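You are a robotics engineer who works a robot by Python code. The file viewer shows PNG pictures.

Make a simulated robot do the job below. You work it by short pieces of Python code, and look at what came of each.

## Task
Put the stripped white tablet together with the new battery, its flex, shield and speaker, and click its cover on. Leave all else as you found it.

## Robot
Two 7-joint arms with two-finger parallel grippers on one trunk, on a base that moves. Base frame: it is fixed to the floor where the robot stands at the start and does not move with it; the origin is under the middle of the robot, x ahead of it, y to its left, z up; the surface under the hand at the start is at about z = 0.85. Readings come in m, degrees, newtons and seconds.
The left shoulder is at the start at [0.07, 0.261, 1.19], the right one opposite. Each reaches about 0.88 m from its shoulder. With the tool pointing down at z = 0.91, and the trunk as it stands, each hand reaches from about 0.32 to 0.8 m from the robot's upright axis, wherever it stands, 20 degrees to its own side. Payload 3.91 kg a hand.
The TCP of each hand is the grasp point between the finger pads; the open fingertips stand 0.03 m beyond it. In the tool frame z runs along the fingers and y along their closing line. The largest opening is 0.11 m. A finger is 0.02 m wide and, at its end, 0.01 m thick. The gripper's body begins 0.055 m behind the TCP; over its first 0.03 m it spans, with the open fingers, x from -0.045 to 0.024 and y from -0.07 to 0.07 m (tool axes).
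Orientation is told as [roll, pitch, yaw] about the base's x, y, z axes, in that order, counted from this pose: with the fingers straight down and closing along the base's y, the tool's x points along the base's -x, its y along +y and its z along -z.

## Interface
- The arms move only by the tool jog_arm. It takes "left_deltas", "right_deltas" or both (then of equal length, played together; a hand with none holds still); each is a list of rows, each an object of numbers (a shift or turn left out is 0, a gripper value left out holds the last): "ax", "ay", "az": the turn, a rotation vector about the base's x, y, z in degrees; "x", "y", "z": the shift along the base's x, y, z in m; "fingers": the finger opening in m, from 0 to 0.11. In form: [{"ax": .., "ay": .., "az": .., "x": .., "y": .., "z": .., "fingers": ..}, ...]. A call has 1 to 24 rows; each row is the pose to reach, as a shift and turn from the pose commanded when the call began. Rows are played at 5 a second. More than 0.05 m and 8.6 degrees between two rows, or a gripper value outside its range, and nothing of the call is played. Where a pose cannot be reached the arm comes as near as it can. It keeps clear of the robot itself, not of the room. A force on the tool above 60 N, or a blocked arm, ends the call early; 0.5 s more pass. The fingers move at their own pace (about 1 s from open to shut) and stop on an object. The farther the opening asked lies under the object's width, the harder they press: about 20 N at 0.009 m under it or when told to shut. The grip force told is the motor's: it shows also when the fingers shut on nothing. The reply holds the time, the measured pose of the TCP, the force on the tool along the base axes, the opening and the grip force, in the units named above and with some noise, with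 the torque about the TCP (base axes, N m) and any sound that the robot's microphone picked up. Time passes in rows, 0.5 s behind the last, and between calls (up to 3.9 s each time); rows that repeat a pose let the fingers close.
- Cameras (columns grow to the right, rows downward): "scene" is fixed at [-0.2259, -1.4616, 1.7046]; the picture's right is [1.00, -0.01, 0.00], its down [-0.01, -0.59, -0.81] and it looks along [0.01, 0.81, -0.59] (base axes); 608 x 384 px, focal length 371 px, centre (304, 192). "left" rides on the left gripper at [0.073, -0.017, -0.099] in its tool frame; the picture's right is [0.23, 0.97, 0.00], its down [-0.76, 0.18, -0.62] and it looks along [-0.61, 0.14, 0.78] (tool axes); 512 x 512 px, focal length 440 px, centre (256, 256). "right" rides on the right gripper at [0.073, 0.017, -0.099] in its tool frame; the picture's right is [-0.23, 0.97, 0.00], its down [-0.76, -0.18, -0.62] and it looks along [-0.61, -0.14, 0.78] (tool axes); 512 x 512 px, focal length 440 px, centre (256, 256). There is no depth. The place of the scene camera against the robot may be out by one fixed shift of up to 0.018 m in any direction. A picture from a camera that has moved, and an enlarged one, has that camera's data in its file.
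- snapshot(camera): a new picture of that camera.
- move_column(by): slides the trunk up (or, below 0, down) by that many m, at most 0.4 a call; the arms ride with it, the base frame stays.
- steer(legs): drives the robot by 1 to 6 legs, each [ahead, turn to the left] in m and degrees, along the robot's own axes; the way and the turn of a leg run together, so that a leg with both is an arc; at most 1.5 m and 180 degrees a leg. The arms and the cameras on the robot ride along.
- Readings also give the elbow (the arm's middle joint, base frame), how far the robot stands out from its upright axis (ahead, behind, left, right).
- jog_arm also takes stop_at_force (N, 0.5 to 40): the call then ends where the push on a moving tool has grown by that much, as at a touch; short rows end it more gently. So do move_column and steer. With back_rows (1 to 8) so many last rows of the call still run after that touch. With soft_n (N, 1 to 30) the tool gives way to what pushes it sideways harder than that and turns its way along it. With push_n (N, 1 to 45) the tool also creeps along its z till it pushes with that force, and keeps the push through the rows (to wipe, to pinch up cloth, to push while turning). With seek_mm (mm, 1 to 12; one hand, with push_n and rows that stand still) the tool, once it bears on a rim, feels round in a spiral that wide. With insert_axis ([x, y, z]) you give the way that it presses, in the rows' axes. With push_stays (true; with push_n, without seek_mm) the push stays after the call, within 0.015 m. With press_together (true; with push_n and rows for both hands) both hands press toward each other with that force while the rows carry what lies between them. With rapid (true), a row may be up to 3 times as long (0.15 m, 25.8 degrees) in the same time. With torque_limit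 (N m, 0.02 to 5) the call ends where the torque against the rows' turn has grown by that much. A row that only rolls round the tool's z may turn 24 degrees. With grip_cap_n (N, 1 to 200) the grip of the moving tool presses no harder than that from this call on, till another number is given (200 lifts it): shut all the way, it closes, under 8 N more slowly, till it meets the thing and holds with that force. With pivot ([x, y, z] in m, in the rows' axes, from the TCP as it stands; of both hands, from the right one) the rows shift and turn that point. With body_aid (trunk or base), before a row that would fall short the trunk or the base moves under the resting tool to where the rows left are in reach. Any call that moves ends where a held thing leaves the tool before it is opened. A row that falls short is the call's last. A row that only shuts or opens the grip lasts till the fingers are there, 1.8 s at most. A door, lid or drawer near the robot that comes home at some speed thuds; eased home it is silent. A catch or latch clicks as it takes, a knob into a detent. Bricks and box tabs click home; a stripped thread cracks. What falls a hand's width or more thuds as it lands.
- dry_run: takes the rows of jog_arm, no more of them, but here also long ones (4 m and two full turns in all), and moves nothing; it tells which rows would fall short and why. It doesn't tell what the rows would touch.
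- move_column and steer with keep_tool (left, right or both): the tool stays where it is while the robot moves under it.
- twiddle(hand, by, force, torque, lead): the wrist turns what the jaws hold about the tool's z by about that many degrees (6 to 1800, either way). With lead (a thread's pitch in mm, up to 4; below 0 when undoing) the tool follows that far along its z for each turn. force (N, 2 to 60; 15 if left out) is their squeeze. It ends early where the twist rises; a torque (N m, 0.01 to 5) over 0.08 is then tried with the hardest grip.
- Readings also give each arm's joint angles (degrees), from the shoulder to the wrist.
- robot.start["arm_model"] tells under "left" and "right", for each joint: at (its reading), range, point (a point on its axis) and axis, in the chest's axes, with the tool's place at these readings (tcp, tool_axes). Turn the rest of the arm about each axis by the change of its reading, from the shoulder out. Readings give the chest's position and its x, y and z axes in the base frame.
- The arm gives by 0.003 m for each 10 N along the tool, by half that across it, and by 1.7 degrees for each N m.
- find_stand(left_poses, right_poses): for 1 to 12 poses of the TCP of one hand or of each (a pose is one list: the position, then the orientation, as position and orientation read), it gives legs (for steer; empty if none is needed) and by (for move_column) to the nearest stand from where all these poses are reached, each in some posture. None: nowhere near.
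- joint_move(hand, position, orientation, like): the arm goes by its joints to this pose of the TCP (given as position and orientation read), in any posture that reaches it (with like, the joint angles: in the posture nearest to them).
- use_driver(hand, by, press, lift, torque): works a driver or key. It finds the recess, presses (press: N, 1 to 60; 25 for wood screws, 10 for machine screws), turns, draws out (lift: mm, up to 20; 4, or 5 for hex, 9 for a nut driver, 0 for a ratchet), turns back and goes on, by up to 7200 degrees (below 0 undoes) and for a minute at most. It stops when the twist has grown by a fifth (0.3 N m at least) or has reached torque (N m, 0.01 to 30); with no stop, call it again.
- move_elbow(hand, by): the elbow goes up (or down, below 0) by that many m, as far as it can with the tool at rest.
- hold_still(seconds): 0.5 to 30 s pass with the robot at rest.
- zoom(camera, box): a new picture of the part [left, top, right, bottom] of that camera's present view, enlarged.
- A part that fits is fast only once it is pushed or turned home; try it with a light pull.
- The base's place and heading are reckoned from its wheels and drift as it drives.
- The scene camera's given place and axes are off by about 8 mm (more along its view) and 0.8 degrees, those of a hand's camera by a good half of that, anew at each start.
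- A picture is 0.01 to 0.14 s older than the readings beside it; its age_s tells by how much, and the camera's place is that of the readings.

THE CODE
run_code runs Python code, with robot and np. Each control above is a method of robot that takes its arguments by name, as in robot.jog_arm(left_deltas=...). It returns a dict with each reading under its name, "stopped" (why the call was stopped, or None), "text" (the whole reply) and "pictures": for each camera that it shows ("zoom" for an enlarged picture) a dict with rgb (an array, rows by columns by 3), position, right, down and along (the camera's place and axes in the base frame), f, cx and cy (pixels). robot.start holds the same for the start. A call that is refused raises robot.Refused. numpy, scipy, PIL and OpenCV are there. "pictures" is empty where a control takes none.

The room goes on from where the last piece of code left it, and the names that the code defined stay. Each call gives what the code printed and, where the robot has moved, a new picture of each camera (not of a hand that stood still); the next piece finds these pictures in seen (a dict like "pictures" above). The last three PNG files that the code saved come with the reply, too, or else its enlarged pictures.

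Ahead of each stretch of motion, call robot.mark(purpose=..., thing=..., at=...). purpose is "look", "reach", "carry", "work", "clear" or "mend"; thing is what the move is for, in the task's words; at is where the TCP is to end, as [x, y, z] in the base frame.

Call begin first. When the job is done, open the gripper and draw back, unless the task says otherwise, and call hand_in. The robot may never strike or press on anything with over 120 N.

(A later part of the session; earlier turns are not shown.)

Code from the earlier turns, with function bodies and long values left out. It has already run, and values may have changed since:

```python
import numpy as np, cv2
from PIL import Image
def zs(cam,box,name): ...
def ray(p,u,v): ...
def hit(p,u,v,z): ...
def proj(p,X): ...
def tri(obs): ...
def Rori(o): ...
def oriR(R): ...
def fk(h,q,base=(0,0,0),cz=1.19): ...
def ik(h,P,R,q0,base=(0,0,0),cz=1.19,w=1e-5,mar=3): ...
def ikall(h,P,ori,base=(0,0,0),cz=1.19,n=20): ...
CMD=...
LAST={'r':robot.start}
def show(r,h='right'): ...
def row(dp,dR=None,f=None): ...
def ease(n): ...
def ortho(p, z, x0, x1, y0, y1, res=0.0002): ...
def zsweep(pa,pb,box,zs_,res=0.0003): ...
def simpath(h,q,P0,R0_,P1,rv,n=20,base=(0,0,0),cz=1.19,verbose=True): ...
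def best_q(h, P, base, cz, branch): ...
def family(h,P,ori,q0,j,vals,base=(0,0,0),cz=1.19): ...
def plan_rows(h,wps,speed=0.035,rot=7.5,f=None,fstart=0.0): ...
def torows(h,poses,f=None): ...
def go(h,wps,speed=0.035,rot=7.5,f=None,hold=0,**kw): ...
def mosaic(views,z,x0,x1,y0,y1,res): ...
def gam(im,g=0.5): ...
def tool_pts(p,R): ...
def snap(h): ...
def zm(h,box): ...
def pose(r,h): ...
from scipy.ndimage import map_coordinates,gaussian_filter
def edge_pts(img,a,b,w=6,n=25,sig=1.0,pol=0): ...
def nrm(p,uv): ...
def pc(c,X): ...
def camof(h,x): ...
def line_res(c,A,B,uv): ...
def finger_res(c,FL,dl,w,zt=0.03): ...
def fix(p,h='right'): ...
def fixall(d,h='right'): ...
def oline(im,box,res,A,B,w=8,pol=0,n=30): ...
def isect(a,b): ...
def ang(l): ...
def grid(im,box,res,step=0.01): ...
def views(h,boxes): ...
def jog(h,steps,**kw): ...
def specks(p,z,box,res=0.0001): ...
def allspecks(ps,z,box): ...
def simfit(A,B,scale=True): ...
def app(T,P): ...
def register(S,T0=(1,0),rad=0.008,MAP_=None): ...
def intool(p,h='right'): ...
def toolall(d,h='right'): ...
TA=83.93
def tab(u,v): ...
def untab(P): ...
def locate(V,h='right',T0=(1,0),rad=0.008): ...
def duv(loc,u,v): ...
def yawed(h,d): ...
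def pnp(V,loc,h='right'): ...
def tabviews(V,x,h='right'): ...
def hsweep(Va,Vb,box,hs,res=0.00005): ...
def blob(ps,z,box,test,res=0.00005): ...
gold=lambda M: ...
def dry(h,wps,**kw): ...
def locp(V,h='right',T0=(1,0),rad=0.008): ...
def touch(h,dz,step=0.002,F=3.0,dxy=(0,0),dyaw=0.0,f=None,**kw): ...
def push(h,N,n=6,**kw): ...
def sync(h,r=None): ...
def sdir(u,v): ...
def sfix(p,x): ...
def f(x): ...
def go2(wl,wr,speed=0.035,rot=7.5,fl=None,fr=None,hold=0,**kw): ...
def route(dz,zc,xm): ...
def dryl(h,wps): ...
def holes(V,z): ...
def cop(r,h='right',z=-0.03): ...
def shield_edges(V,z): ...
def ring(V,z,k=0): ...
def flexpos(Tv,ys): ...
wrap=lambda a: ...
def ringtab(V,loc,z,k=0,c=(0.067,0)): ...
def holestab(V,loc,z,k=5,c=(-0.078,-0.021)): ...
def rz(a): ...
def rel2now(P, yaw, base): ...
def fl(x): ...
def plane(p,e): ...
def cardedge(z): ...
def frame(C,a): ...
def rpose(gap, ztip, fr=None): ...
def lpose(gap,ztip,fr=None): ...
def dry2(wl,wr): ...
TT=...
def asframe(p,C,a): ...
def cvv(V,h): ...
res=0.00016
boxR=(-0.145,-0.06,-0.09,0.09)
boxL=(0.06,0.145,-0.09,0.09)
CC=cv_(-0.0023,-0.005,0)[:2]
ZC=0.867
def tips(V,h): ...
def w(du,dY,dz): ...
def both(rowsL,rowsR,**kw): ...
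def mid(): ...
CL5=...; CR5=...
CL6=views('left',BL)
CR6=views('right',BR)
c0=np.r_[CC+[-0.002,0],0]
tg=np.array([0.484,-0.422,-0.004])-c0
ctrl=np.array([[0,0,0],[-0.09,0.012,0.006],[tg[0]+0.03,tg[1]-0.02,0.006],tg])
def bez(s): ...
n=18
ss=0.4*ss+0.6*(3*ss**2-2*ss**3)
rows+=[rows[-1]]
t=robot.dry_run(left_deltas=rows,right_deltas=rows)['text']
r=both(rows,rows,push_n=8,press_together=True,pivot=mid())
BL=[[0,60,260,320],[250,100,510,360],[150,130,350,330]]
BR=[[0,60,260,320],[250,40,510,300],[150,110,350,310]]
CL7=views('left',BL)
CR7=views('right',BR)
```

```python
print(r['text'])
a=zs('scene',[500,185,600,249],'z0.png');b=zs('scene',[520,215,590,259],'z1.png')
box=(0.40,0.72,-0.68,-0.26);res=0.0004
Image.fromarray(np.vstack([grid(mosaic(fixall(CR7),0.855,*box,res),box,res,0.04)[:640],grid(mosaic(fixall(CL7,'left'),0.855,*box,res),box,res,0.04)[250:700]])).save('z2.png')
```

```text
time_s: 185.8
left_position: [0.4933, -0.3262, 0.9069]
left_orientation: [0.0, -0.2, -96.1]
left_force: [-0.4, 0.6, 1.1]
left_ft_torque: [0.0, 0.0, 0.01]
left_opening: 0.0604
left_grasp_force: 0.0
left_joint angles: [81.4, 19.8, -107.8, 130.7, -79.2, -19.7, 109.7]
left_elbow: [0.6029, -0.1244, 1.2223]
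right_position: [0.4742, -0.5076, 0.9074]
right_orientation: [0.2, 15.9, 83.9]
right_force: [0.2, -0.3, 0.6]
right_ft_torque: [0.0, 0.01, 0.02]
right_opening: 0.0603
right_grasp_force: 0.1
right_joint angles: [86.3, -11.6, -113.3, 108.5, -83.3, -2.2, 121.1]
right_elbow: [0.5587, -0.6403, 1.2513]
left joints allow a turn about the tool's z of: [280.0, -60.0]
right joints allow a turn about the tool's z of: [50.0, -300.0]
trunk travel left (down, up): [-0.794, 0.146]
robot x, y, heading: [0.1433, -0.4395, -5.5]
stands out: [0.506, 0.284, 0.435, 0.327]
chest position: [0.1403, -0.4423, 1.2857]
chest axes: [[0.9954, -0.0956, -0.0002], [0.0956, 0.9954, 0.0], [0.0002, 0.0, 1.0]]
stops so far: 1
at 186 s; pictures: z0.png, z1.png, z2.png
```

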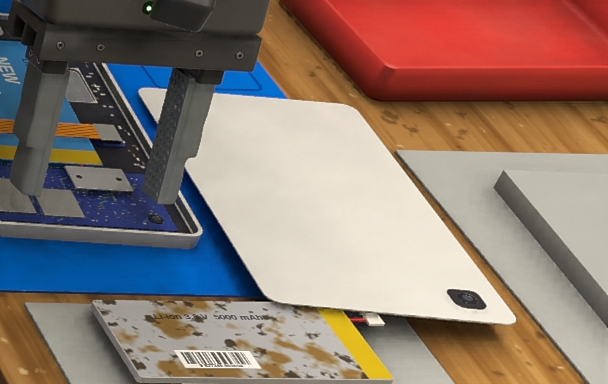

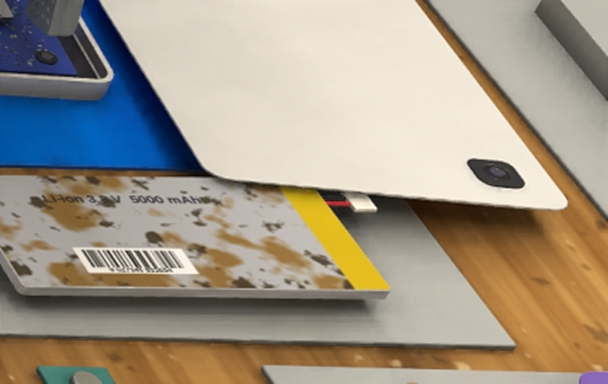

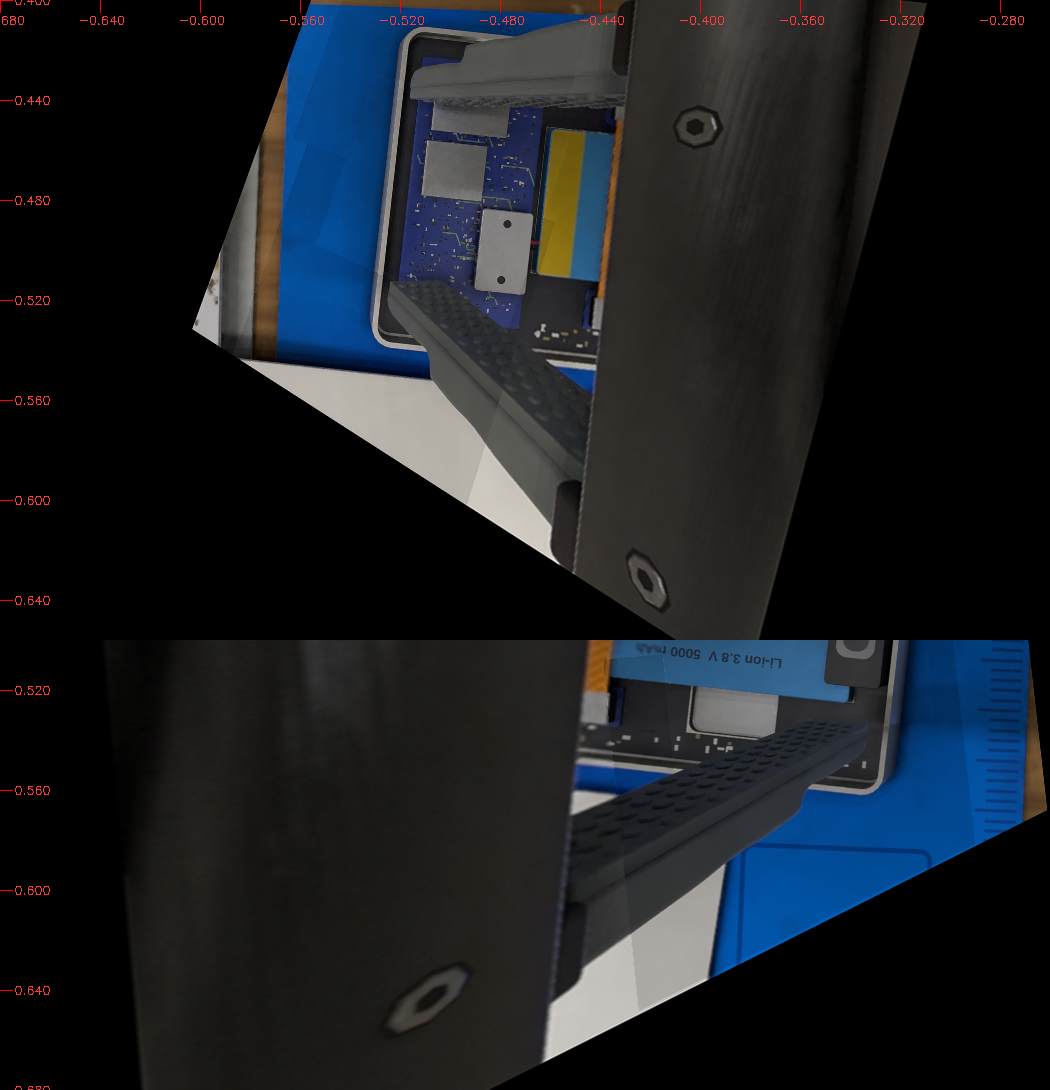

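```python
for h in CMD: CMD[h]=[np.array(r[h+'_position']),Rori(r[h+'_orientation'])]
CC=np.array([0.614,-0.4992]);CA=82.4;cv_=frame(CC,CA)
RR=Rori([0,-1.5,CA]);RL=Rori([0,-1.0,CA+180])
pl_=cv_(0.121,0.004,0.897);pr_=cv_(-0.119,0.018,0.908)
robot.mark(purpose='mend',thing='cover',at=cv_(-0.116,0.018,0.891).tolist())
wl=[(0.5*(CMD['left'][0]+pl_)+[0,0.01,0.012],None),(pl_,RL)];wr=[(0.5*(CMD['right'][0]+pr_)+[0,0,0.014],Rori([0,7,83])),(pr_,RR)]
dry2(wl,wr)
r=go2(wl,wr,speed=0.022,fl=0.06,fr=0.026,hold=1)
BR=[[0,60,260,320],[250,40,510,300],[150,110,350,310]]
CL8=views('left',BL);CR8=views('right',BR)
boxR=(-0.15,-0.06,-0.09,0.09);boxL=(0.06,0.14,-0.09,0.09)
A=mosaic(cvv(CR8,'right'),0.868,*boxR,res);B=mosaic(cvv(CL8,'left'),0.8545,*boxL,res)
Image.fromarray(np.vstack([grid(A,boxR,res),grid(B,boxL,res)])).save('z0.png')
print(tips(CL8,'left'),tips(CR8,'right'))
```

```text
every row is in reach
t 188.8 stop None | pos [0.6363, -0.3794, 0.8966] ori [0.4, -0.8, -97.2] F [-0.2, -0.5, 0.3] T [0.0, 0.0, 0.01] open 0.0604 grip 0.0 q [87.1, 14.0, -111.9, 97.2, -67.0, -5.8, 80.8] elb [0.6102, -0.1621, 1.2525]
    ["left joints allow a turn about the tool's z of: [260.0, -90.0]", "right joints allow a turn about the tool's z of: [90.0, -260.0]", 'stops so far: 1']
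t 188.8 stop None | pos [0.6175, -0.6183, 0.9066] ori [-0.1, -1.1, 82.3] F [0.4, 0.0, 0.0] T [0.02, 0.0, -0.02] open 0.0274 grip 0.1 q [92.7, 15.7, -118.9, 100.2, -60.7, -2.2, 85.4] elb [0.5472, -0.8212, 1.2844]
    ["left joints allow a turn about the tool's z of: [260.0, -90.0]", "right joints allow a turn about the tool's z of: [90.0, -260.0]", 'stops so far: 1']
[0.547, 0.284, 0.393, 0.407]
(array([ 0.1095, -0.0062,  0.8673]), array([  0.4378,  -0.8915, -97.3569])) (array([-0.108 , -0.0177,  0.8776]), array([-0.0695, -1.1088, 82.46  ]))
at 189 s; pictures: scene, right, left, z0.png
```

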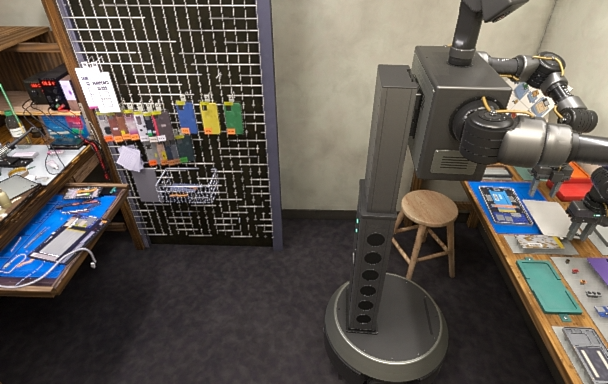

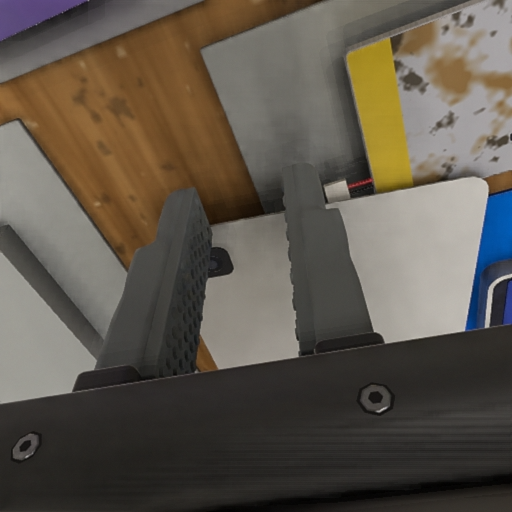

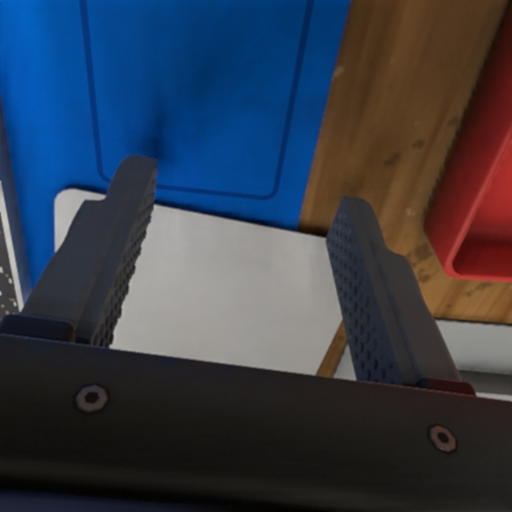

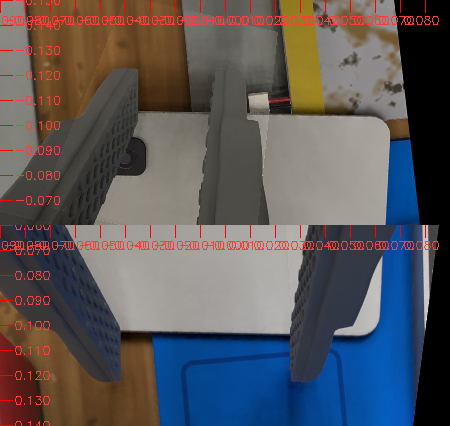

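```python
res=0.00016
A=mosaic(cvv(CR8,'right'),0.868,*boxR,res);B=mosaic(cvv(CL8,'left'),0.8545,*boxL,res)
Image.fromarray(np.vstack([grid(A,boxR,res),grid(B,boxL,res)])).save('z0.png')
eR=oline(A,boxR,res,(-0.105,-0.033),(-0.1045,-0.008),w=12);eR2=oline(A,boxR,res,(-0.1038,0.028),(-0.1035,0.055),w=12);nR=oline(A,boxR,res,(-0.092,0.065),(-0.065,0.064),w=15)
eL=oline(B,boxL,res,(0.1025,-0.038),(0.1035,0.024),w=12);nL=oline(B,boxL,res,(0.07,0.063),(0.094,0.062),w=12)
print('right end',eR.ravel()*1e3,eR2.ravel()*1e3,'near',nR.ravel()*1e3,'\nleft end',eL.ravel()*1e3,ang(eL),'near',nL.ravel()*1e3)
a=zs('scene',[520,215,590,259],'z1.png')
```

```text
right end [-105.7439  -32.9872 -105.3135   -7.986 ] [-104.0842   28.0054 -103.5743   55.0014] near [-91.9625  65.7132 -64.9845  64.2942] 
left end [102.0772 -37.9909 103.4133  24.0019] 88.76527310090687 near [69.9985 62.9675 93.993  61.849 ]
at 189 s; pictures: z0.png, z1.png
```

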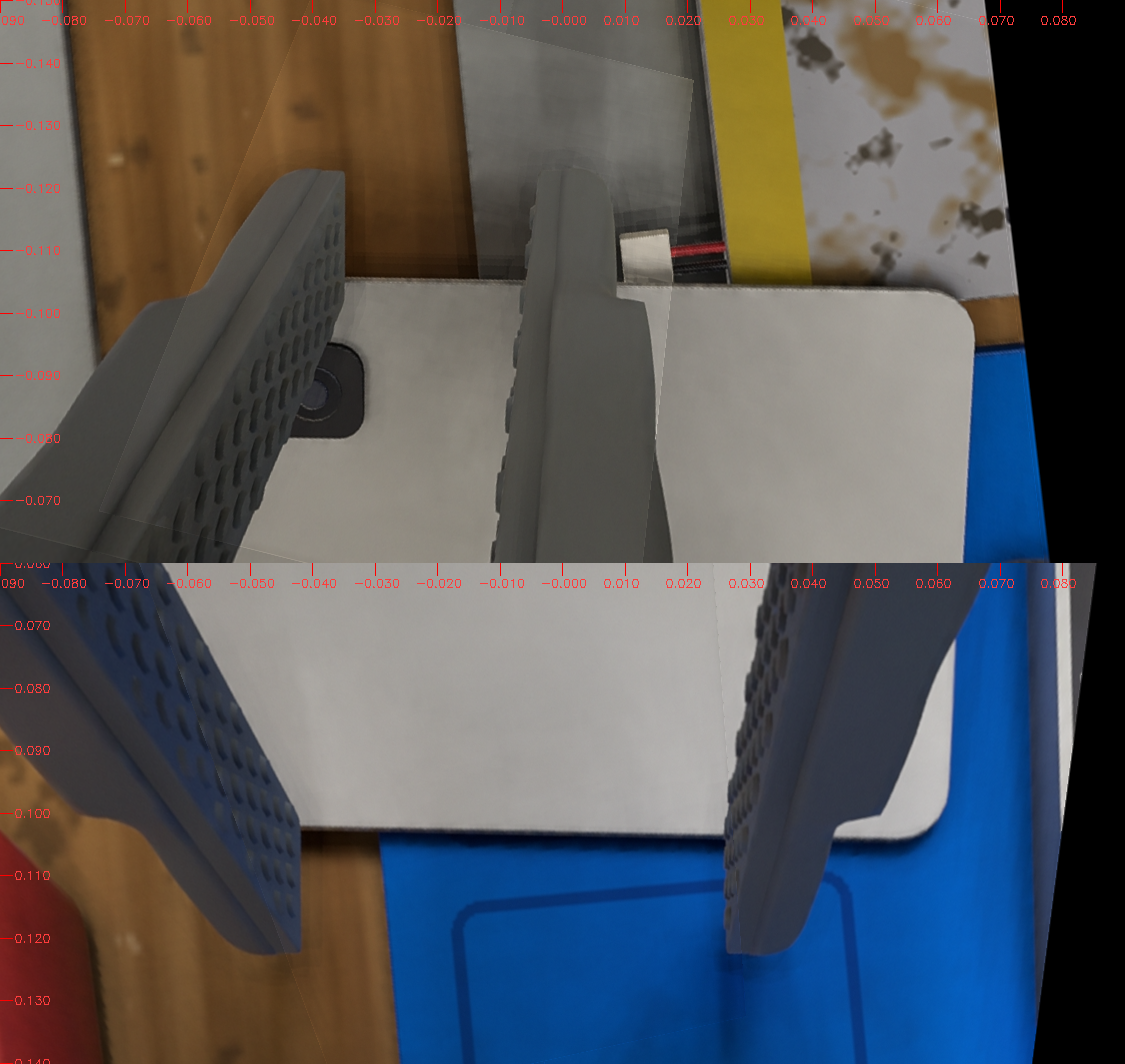

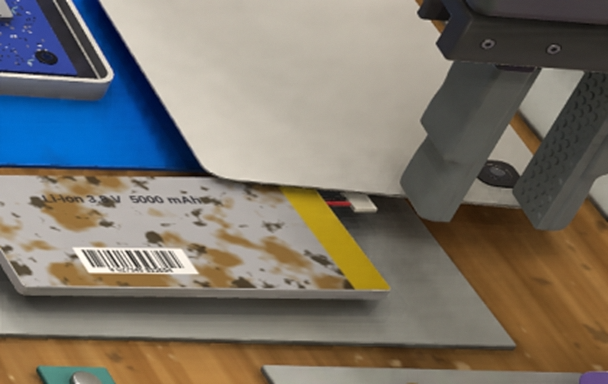

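```python
tl,ol=tips(CL8,'left');tr,orr=tips(CR8,'right')
dl=w(0.1058-tl[0],-0.003-tl[1],0.858-tl[2]);dr=w(-0.1078-tr[0],-0.018-tr[1],0.8640-tr[2])
RL2=Rori([-0.9,-1.3,CA+180-1.5]);RR2=Rori([0,-1.8,CA-1.35])
r=go2([(CMD['left'][0]+dl,RL2)],[(CMD['right'][0]+dr,RR2)],speed=0.003,stop_at_force=3)
if not r['stopped']: r=touch('left',-0.010,step=0.001,F=2.0)
CL9=views('left',BL);CR9=views('right',BR)
A=mosaic(cvv(CR9,'right'),0.869,*boxR,res);B=mosaic(cvv(CL9,'left'),0.8555,*boxL,res)
Image.fromarray(np.vstack([grid(A,boxR,res),grid(B,boxL,res)])).save('z0.png')
print(tips(CL9,'left'),tips(CR9,'right'))
a=zs('scene',[520,215,590,259],'z1.png')
```

```text
t 190.3 stop None | pos [0.6314, -0.3828, 0.8886] ori [-0.6, -1.4, -99.2] F [0.0, -0.5, -0.1] T [0.01, 0.0, -0.01] open 0.0604 grip 0.1 q [86.2, 13.9, -112.1, 96.6, -66.3, -5.5, 78.5] elb [0.6116, -0.1641, 1.2463]
    ["left joints allow a turn about the tool's z of: [260.0, -100.0]", "right joints allow a turn about the tool's z of: [90.0, -260.0]", 'stops so far: 1']
t 190.3 stop None | pos [0.6157, -0.6181, 0.8961] ori [-0.5, -1.7, 81.2] F [-0.2, -0.7, -0.6] T [0.0, 0.0, -0.02] open 0.0267 grip 0.0 q [91.1, 15.9, -119.0, 99.7, -59.8, -3.9, 85.7] elb [0.5489, -0.8222, 1.2776]
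    ["left joints allow a turn about the tool's z of: [260.0, -100.0]", "right joints allow a turn about the tool's z of: [90.0, -260.0]", 'stops so far: 1']
[0.546, 0.284, 0.392, 0.41]
t 192.7 stop stopped in row 9 (left hand): the force on the tool changed by as much as was asked; the commanded pose now lies on the row's line, as far along as the tool got | pos [0.6315, -0.3826, 0.8827] ori [-0.6, -1.4, -99.2] F [-0.6, 1.1, 0.8] T [0.02, 0.01, -0.02] open 0.0604 grip 0.2 q [85.4, 13.6, -112.4, 95.7, -65.9, -5.8, 77.9] elb [0.6111, -0.1635, 1.24]
    ["left joints allow a turn about the tool's z of: [260.0, -100.0]", 'stops so far: 1', "stopped in row 9 (left hand): the force on the tool changed by as much as was asked; the commanded pose now lies on the row's line, as far along as the tool got"]
(array([ 0.1057, -0.001 ,  0.853 ]), array([ -0.6887,  -1.4436, -99.0931])) (array([-0.1082, -0.0183,  0.8657]), array([-0.5736, -1.8206, 81.4114]))
at 193 s; pictures: scene, right, left, z0.png, z1.png
```

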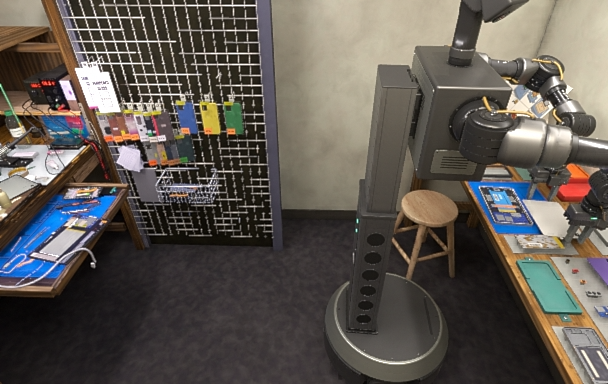

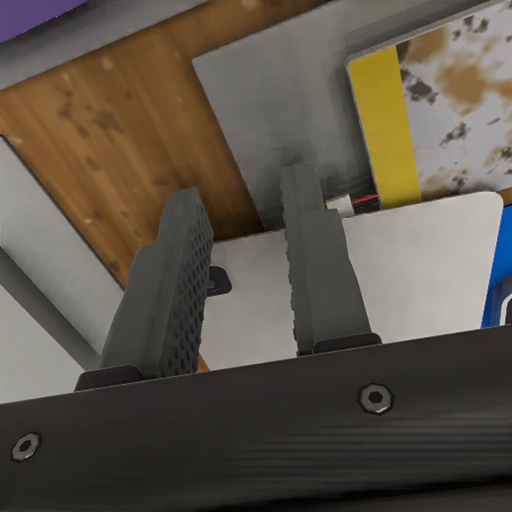

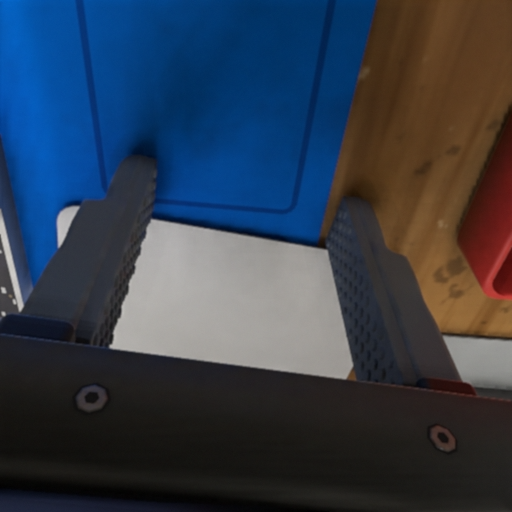

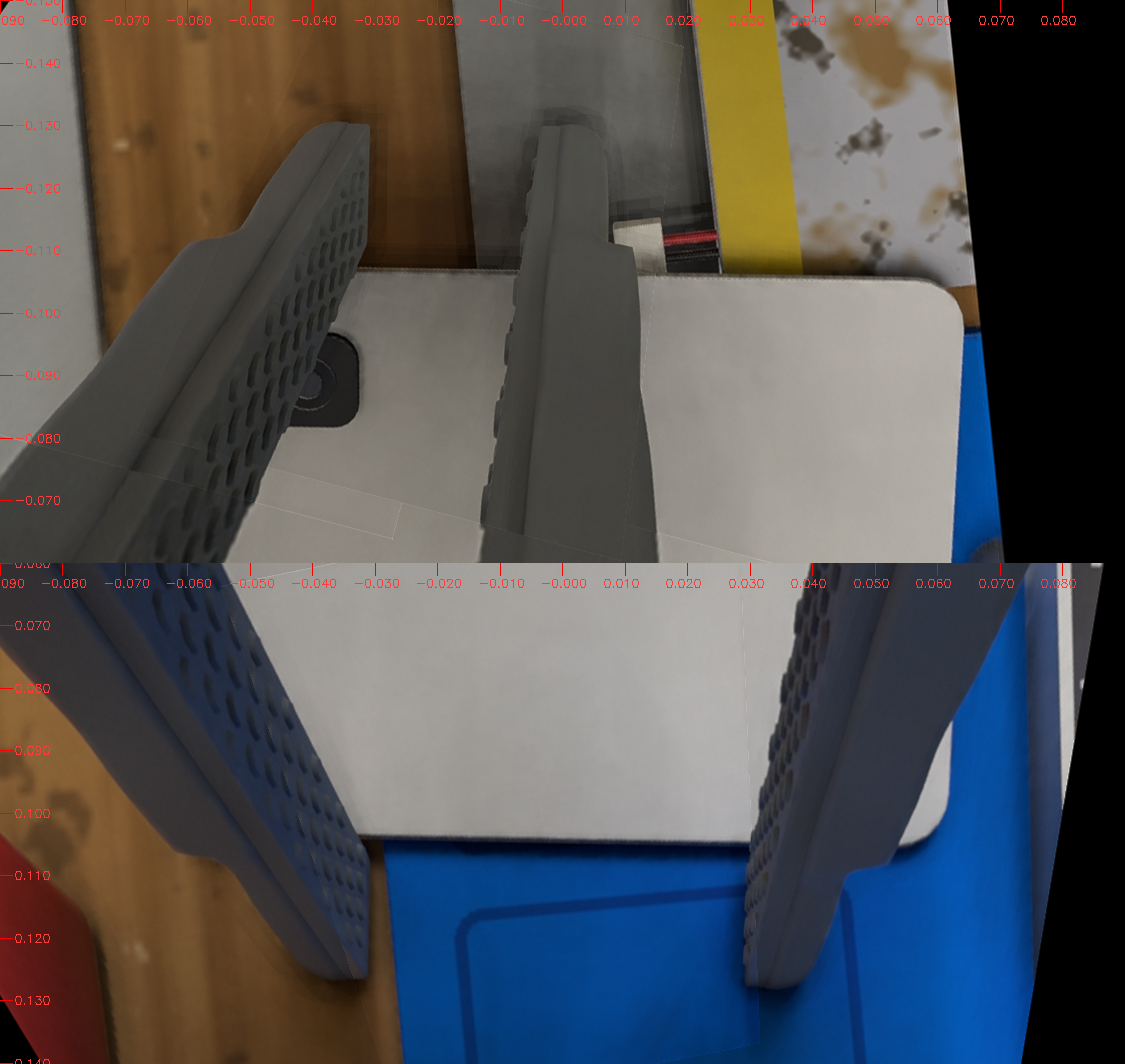

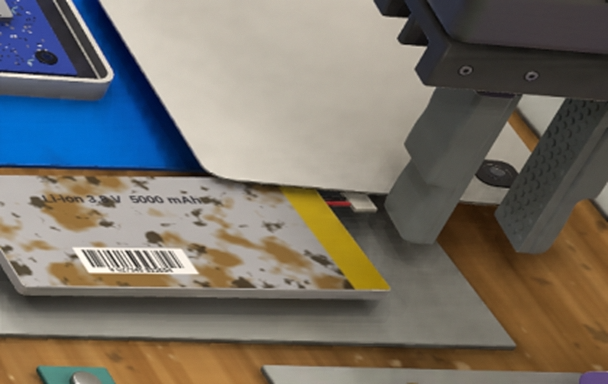

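```python
robot.mark(purpose='mend',thing='cover',at=(np.array(LAST['r']['right_position'])+[0,0,0.009]).tolist())
rowsL=[row([0,0,0.0])]*10;rowsR=[row([0,0,-0.001])]*10
r=both(rowsL,rowsR,push_n=18,press_together=True,pivot=mid())
CL10=views('left',BL);CR10=views('right',BR)
print(tips(CL10,'left'),tips(CR10,'right'))
Image.fromarray(np.vstack([np.hstack([V[2]['rgb'] for V in (CL9,CL10)]),np.hstack([V[2]['rgb'] for V in (CR9,CR10)])])).save('z0.png')
```

```text
t 194.8 stop None | pos [0.6311, -0.3863, 0.8819] ori [-0.7, 0.2, -98.8] F [1.3, 18.9, 1.4] T [0.49, -0.08, 0.0] open 0.0602 grip 0.1 q [85.5, 12.1, -112.5, 94.7, -67.3, -5.6, 78.8] elb [0.6109, -0.1732, 1.2406]
    ["left joints allow a turn about the tool's z of: [260.0, -100.0]", "right joints allow a turn about the tool's z of: [90.0, -270.0]", 'stops so far: 1']
t 194.8 stop None | pos [0.6156, -0.6161, 0.895] ori [-0.4, -0.2, 81.1] F [0.1, -17.4, 2.9] T [-0.4, 0.07, 0.02] open 0.0267 grip 0.0 q [91.0, 14.5, -119.0, 98.8, -61.0, -3.8, 86.7] elb [0.5497, -0.8133, 1.2727]
    ["left joints allow a turn about the tool's z of: [260.0, -100.0]", "right joints allow a turn about the tool's z of: [90.0, -270.0]", 'stops so far: 1']
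(array([ 0.1041, -0.0025,  0.8531]), array([ -0.6527,   0.0468, -99.0476])) (array([-0.1047, -0.0173,  0.8635]), array([-0.4803, -0.3878, 81.1482]))
at 195 s; pictures: scene, right, z0.png
```

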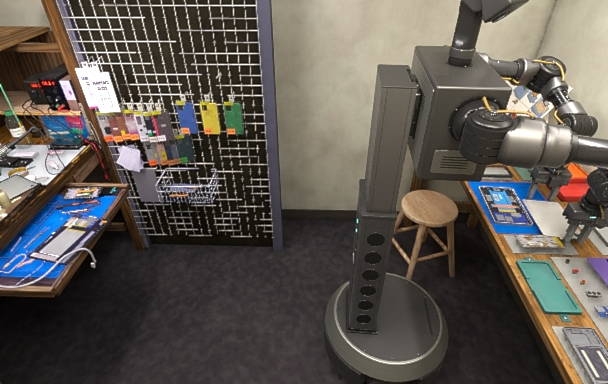

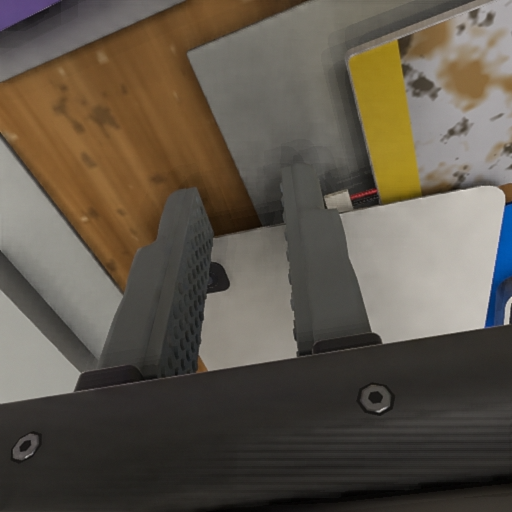

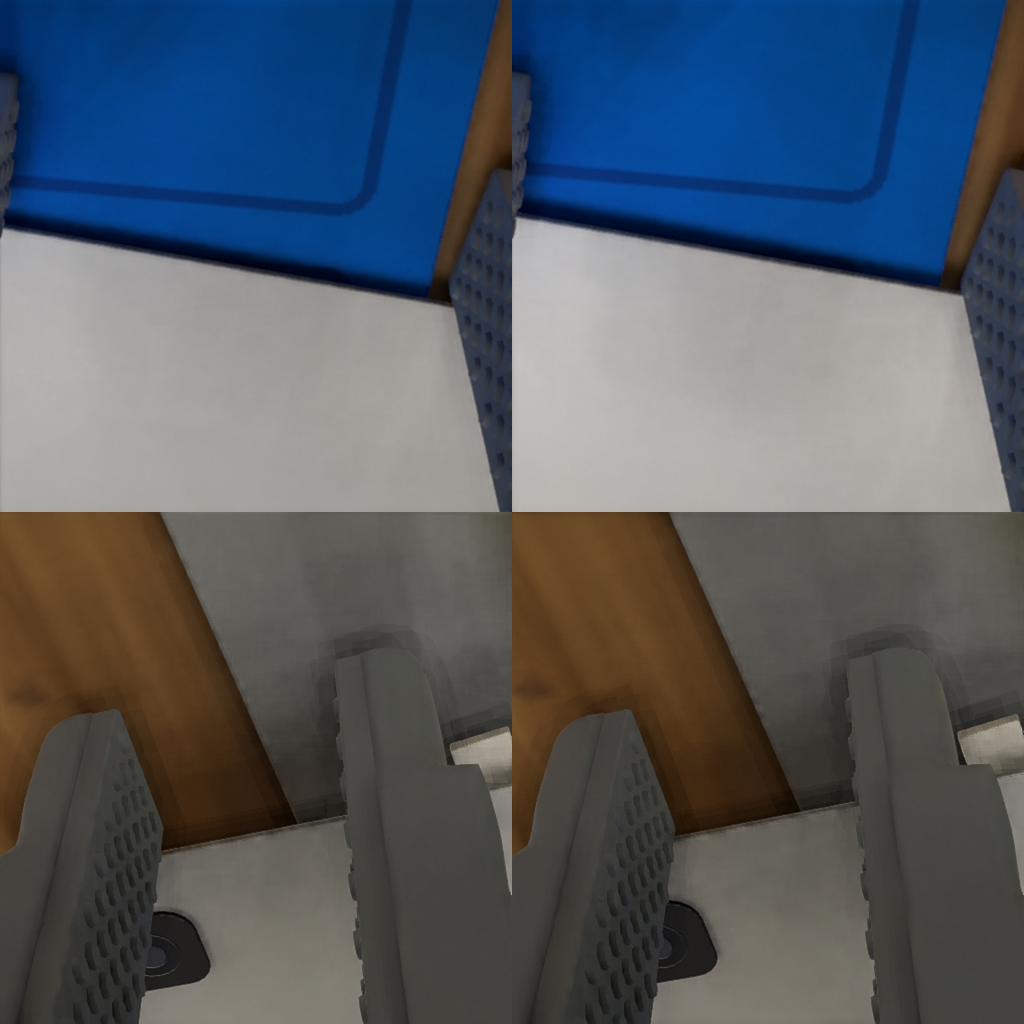

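```python
ss=ease(10)
rowsL=[row([0,0,0.0245*s]) for s in ss]+[row([0,0,0.0245])];rowsR=[row([0,0,0.0105*s]) for s in ss]+[row([0,0,0.0105])]
r=both(rowsL,rowsR,push_n=18,press_together=True,pivot=mid())
CL11=views('left',BL);CR11=views('right',BR)
print(tips(CL11,'left'),tips(CR11,'right'))
Image.fromarray(np.vstack([np.hstack([V[2]['rgb'] for V in (CL10,CL11)]),np.hstack([V[2]['rgb'] for V in (CR10,CR11)])])).save('z0.png')
a=zs('scene',[510,190,600,247],'z1.png')
```

```text
t 197.3 stop None | pos [0.6305, -0.3861, 0.9057] ori [-0.7, 0.1, -98.8] F [2.6, 17.9, 0.1] T [0.49, -0.06, 0.06] open 0.0602 grip 0.0 q [87.8, 12.7, -110.9, 97.1, -69.3, -4.1, 80.6] elb [0.6105, -0.1708, 1.2602]
    ["left joints allow a turn about the tool's z of: [260.0, -90.0]", "right joints allow a turn about the tool's z of: [90.0, -270.0]", 'stops so far: 1']
t 197.3 stop None | pos [0.6154, -0.6151, 0.9045] ori [-0.3, -0.1, 81.1] F [-1.2, -16.9, -0.2] T [-0.47, 0.07, 0.03] open 0.0267 grip 0.0 q [91.9, 14.7, -118.5, 99.5, -61.9, -3.1, 87.1] elb [0.5478, -0.8142, 1.2811]
    ["left joints allow a turn about the tool's z of: [260.0, -90.0]", "right joints allow a turn about the tool's z of: [90.0, -270.0]", 'stops so far: 1']
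(array([ 0.105 , -0.0011,  0.8754]), array([ -0.7486,   0.048 , -98.9264])) (array([-0.1052, -0.0175,  0.8736]), array([-0.4424, -0.1631, 81.3245]))
at 197 s; pictures: scene, right, left, z0.png, z1.png
```

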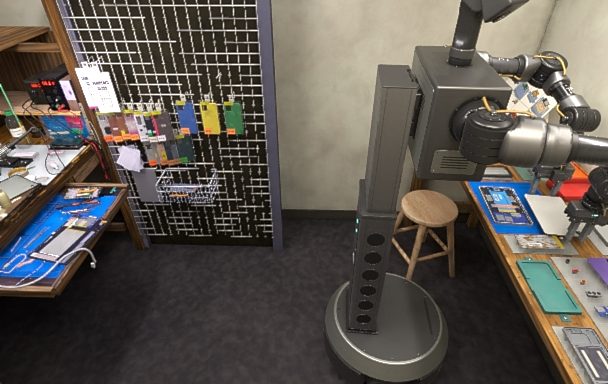

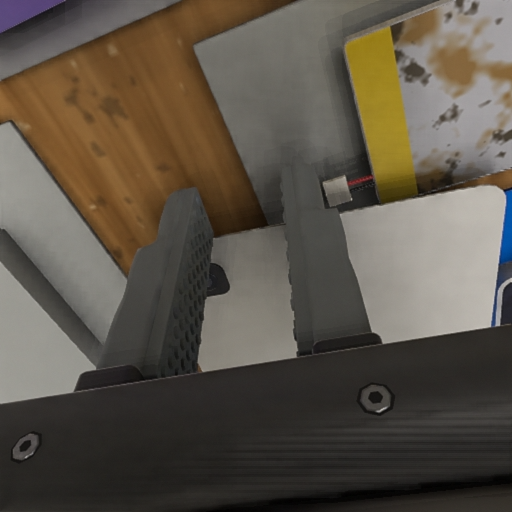

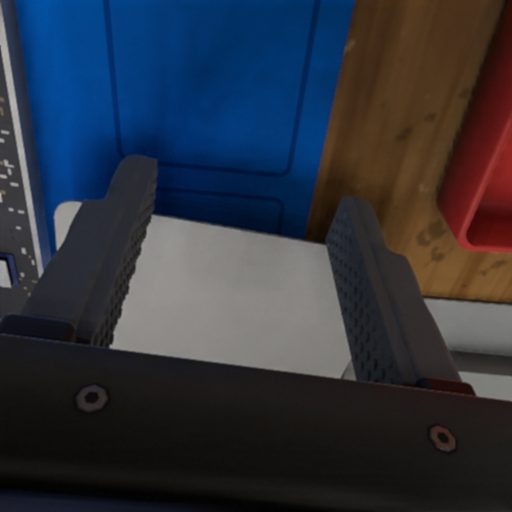

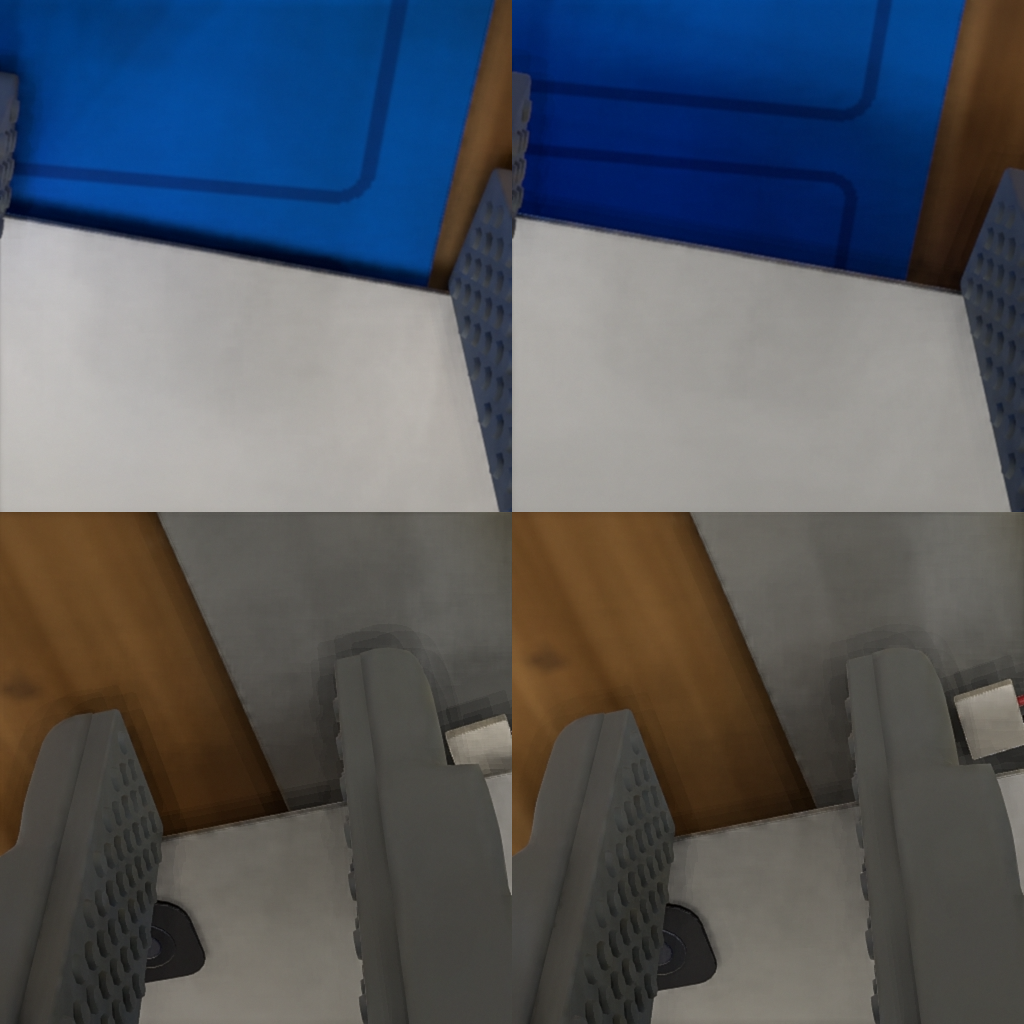

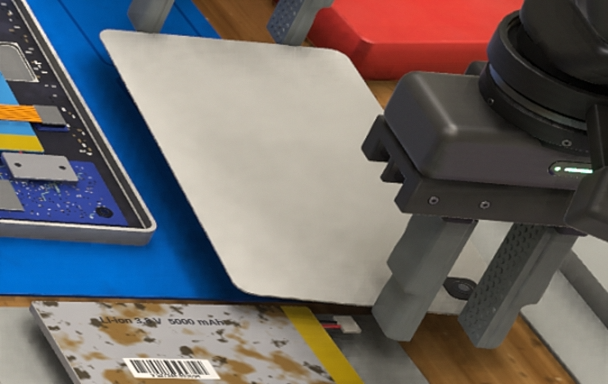

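```python
l7=locate(CL7,'left',T0=TT,rad=0.01);r7_=locate(CR7,'right',T0=TT,rad=0.01) if False else None
TC=app(l7['T'],tab(-0.0219,0));TY=TA+l7['dth'];print(TC,TY)
box=(0.40,0.56,-0.56,-0.44);res_=0.0002;M=mosaic(fixall(CR7),0.8608,*box,res_)
c0=cv_(-0.0001,-0.0009,0);tg=np.r_[TC,0]-c0;dy=TY-81.3;print(tg,dy)
n=23;ss=np.arange(1,n+1)/n;ss=0.55*ss+0.45*(3*ss**2-2*ss**3)
rows=[row(tg*s+[0,0,0.002*np.sin(np.pi*s)],rz(dy*s)) for s in ss];rows+=[rows[-1]]
t=robot.dry_run(left_deltas=rows,right_deltas=rows)['text'];print(t)
pv=(np.r_[c0[:2],0.878]-np.array(LAST['r']['right_position'])).tolist()
robot.mark(purpose='carry',thing='cover',at=(np.array(LAST['r']['right_position'])+tg+[0.004,0,-0.017]).tolist())
if t.startswith('every') and abs(dy)<4:
    r=both(rows,rows,push_n=18,press_together=True,pivot=pv)
    CL12=views('left',BL);CR12=views('right',BR)
    Image.fromarray(np.vstack([np.hstack([V[0]['rgb'],V[1]['rgb']]) for V in (CL12,CR12)])).save('z0.png')
```

```text
n 13 rms 0.10 floor z 0.8556 | TCP u 74.25 v -1.85 tip over floor 22.12 yaw -179.63 tilt [ 0.0731 -0.3709]
[ 0.4857 -0.4221] 83.57098715822163
[-0.1274  0.0771  0.    ] 2.2709871582216294
every row is in reach
t 202.4 stop None | pos [0.4989, -0.3083, 0.9071] ori [-0.8, 0.2, -96.5] F [1.3, 17.8, -0.2] T [0.51, -0.01, 0.18] open 0.0602 grip 0.0 q [84.9, 21.9, -112.6, 130.7, -73.9, -18.5, 105.9] elb [0.6, -0.1101, 1.241]
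    ["left joints allow a turn about the tool's z of: [270.0, -60.0]", "right joints allow a turn about the tool's z of: [60.0, -290.0]", 'stops so far: 1']
t 202.4 stop None | pos [0.4933, -0.5384, 0.9058] ori [-0.4, -0.2, 83.5] F [-1.0, -19.1, -1.1] T [-0.49, 0.01, 0.01] open 0.0267 grip 0.1 q [88.5, 4.1, -115.1, 119.0, -68.3, -13.7, 113.8] elb [0.561, -0.7438, 1.2619]
    ["left joints allow a turn about the tool's z of: [270.0, -60.0]", "right joints allow a turn about the tool's z of: [60.0, -290.0]", 'stops so far: 1']
at 202 s; pictures: scene, right, left, z0.png
```

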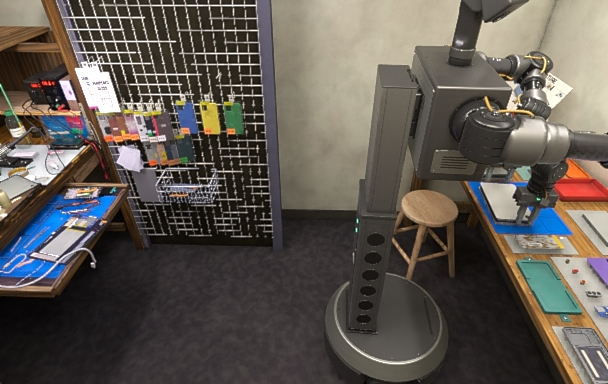

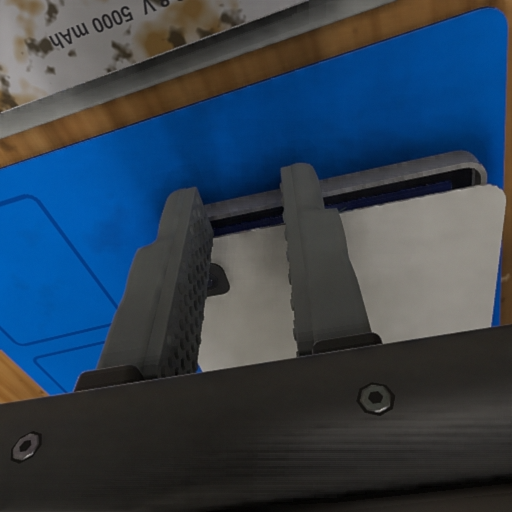

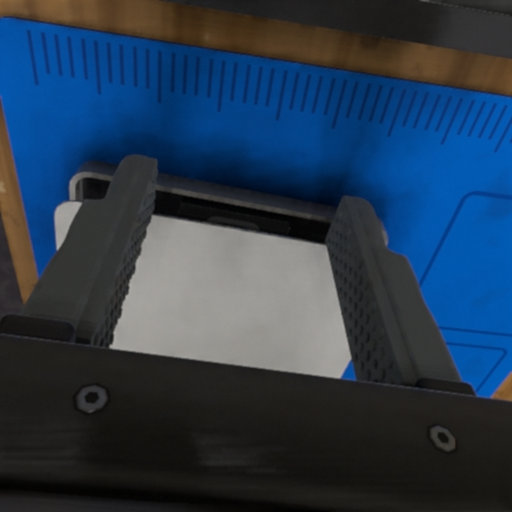

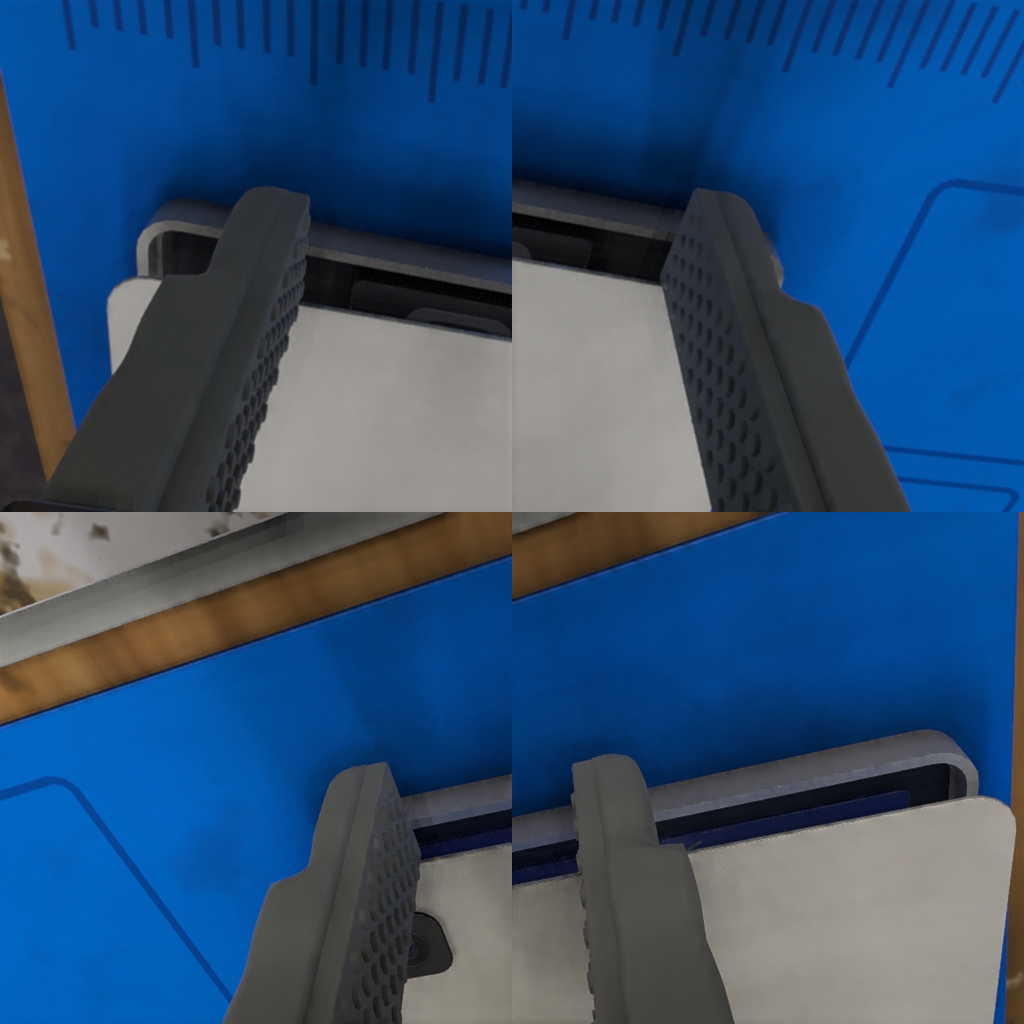

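```python
CC=TC.copy();CA=TY;cv_=frame(CC,CA)
CL12[3]=zm('left',[45,150,145,250]);CR12[3]=zm('right',[420,140,512,232])
def coverh(V,h,yr):
    # height of the cover's top edge over the fingertips, taking that edge to touch the fingers' side
    box=(0.0,0.025,-0.02,0.02);res=0.00005;out=[]
    for z in (-0.029,-0.024):
        M=mosaic([intool(V[2],h)],z,*box,res).astype(float)[...,0];j0,j1=[int((y-box[2])/res) for y in yr]
        pr=gaussian_filter(M[:,j0:j1].mean(1),1.5);top=np.median(pr[-80:]);i=len(pr)-1
        while pr[i]>0.72*top: i-=1
        out.append(box[0]+i*res)
    zz_=-0.029+0.005*(0.010-out[0])/(out[1]-out[0]);return zz_+0.03
hL=coverh(CL12,'left',(-0.005,0.005));hR=coverh(CR12,'right',(-0.008,-0.002));print('cover top over tips',hL,hR)
tl,ol=tips(CL12,'left');tr,orr=tips(CR12,'right');print(tl,ol,tr,orr)
boxR=(-0.125,-0.075,-0.075,0.075);boxL=(0.075,0.125,-0.075,0.075);res=0.000125
ims=[grid(mosaic(cvv(CR12,'right'),0.8608,*boxR,res),boxR,res),grid(mosaic(cvv(CR12,'right'),tr[2]+hR,*boxR,res),boxR,res)]
Image.fromarray(gam(np.vstack(ims),0.7)).save('z0.png')
ims=[grid(mosaic(cvv(CL12,'left'),0.8608,*boxL,res),boxL,res),grid(mosaic(cvv(CL12,'left'),tl[2]+hL,*boxL,res),boxL,res)]
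Image.fromarray(gam(np.vstack(ims),0.7)).save('z1.png')
```

```text
cover top over tips 0.002304347826086954 0.0025671641791044746
[0.1045 0.0001 0.8767] [ -0.7972   0.1551 -96.6172] [-0.105  -0.02    0.8738] [-0.4123 -0.2504 83.5802]
at 202 s; pictures: z0.png, z1.png
```

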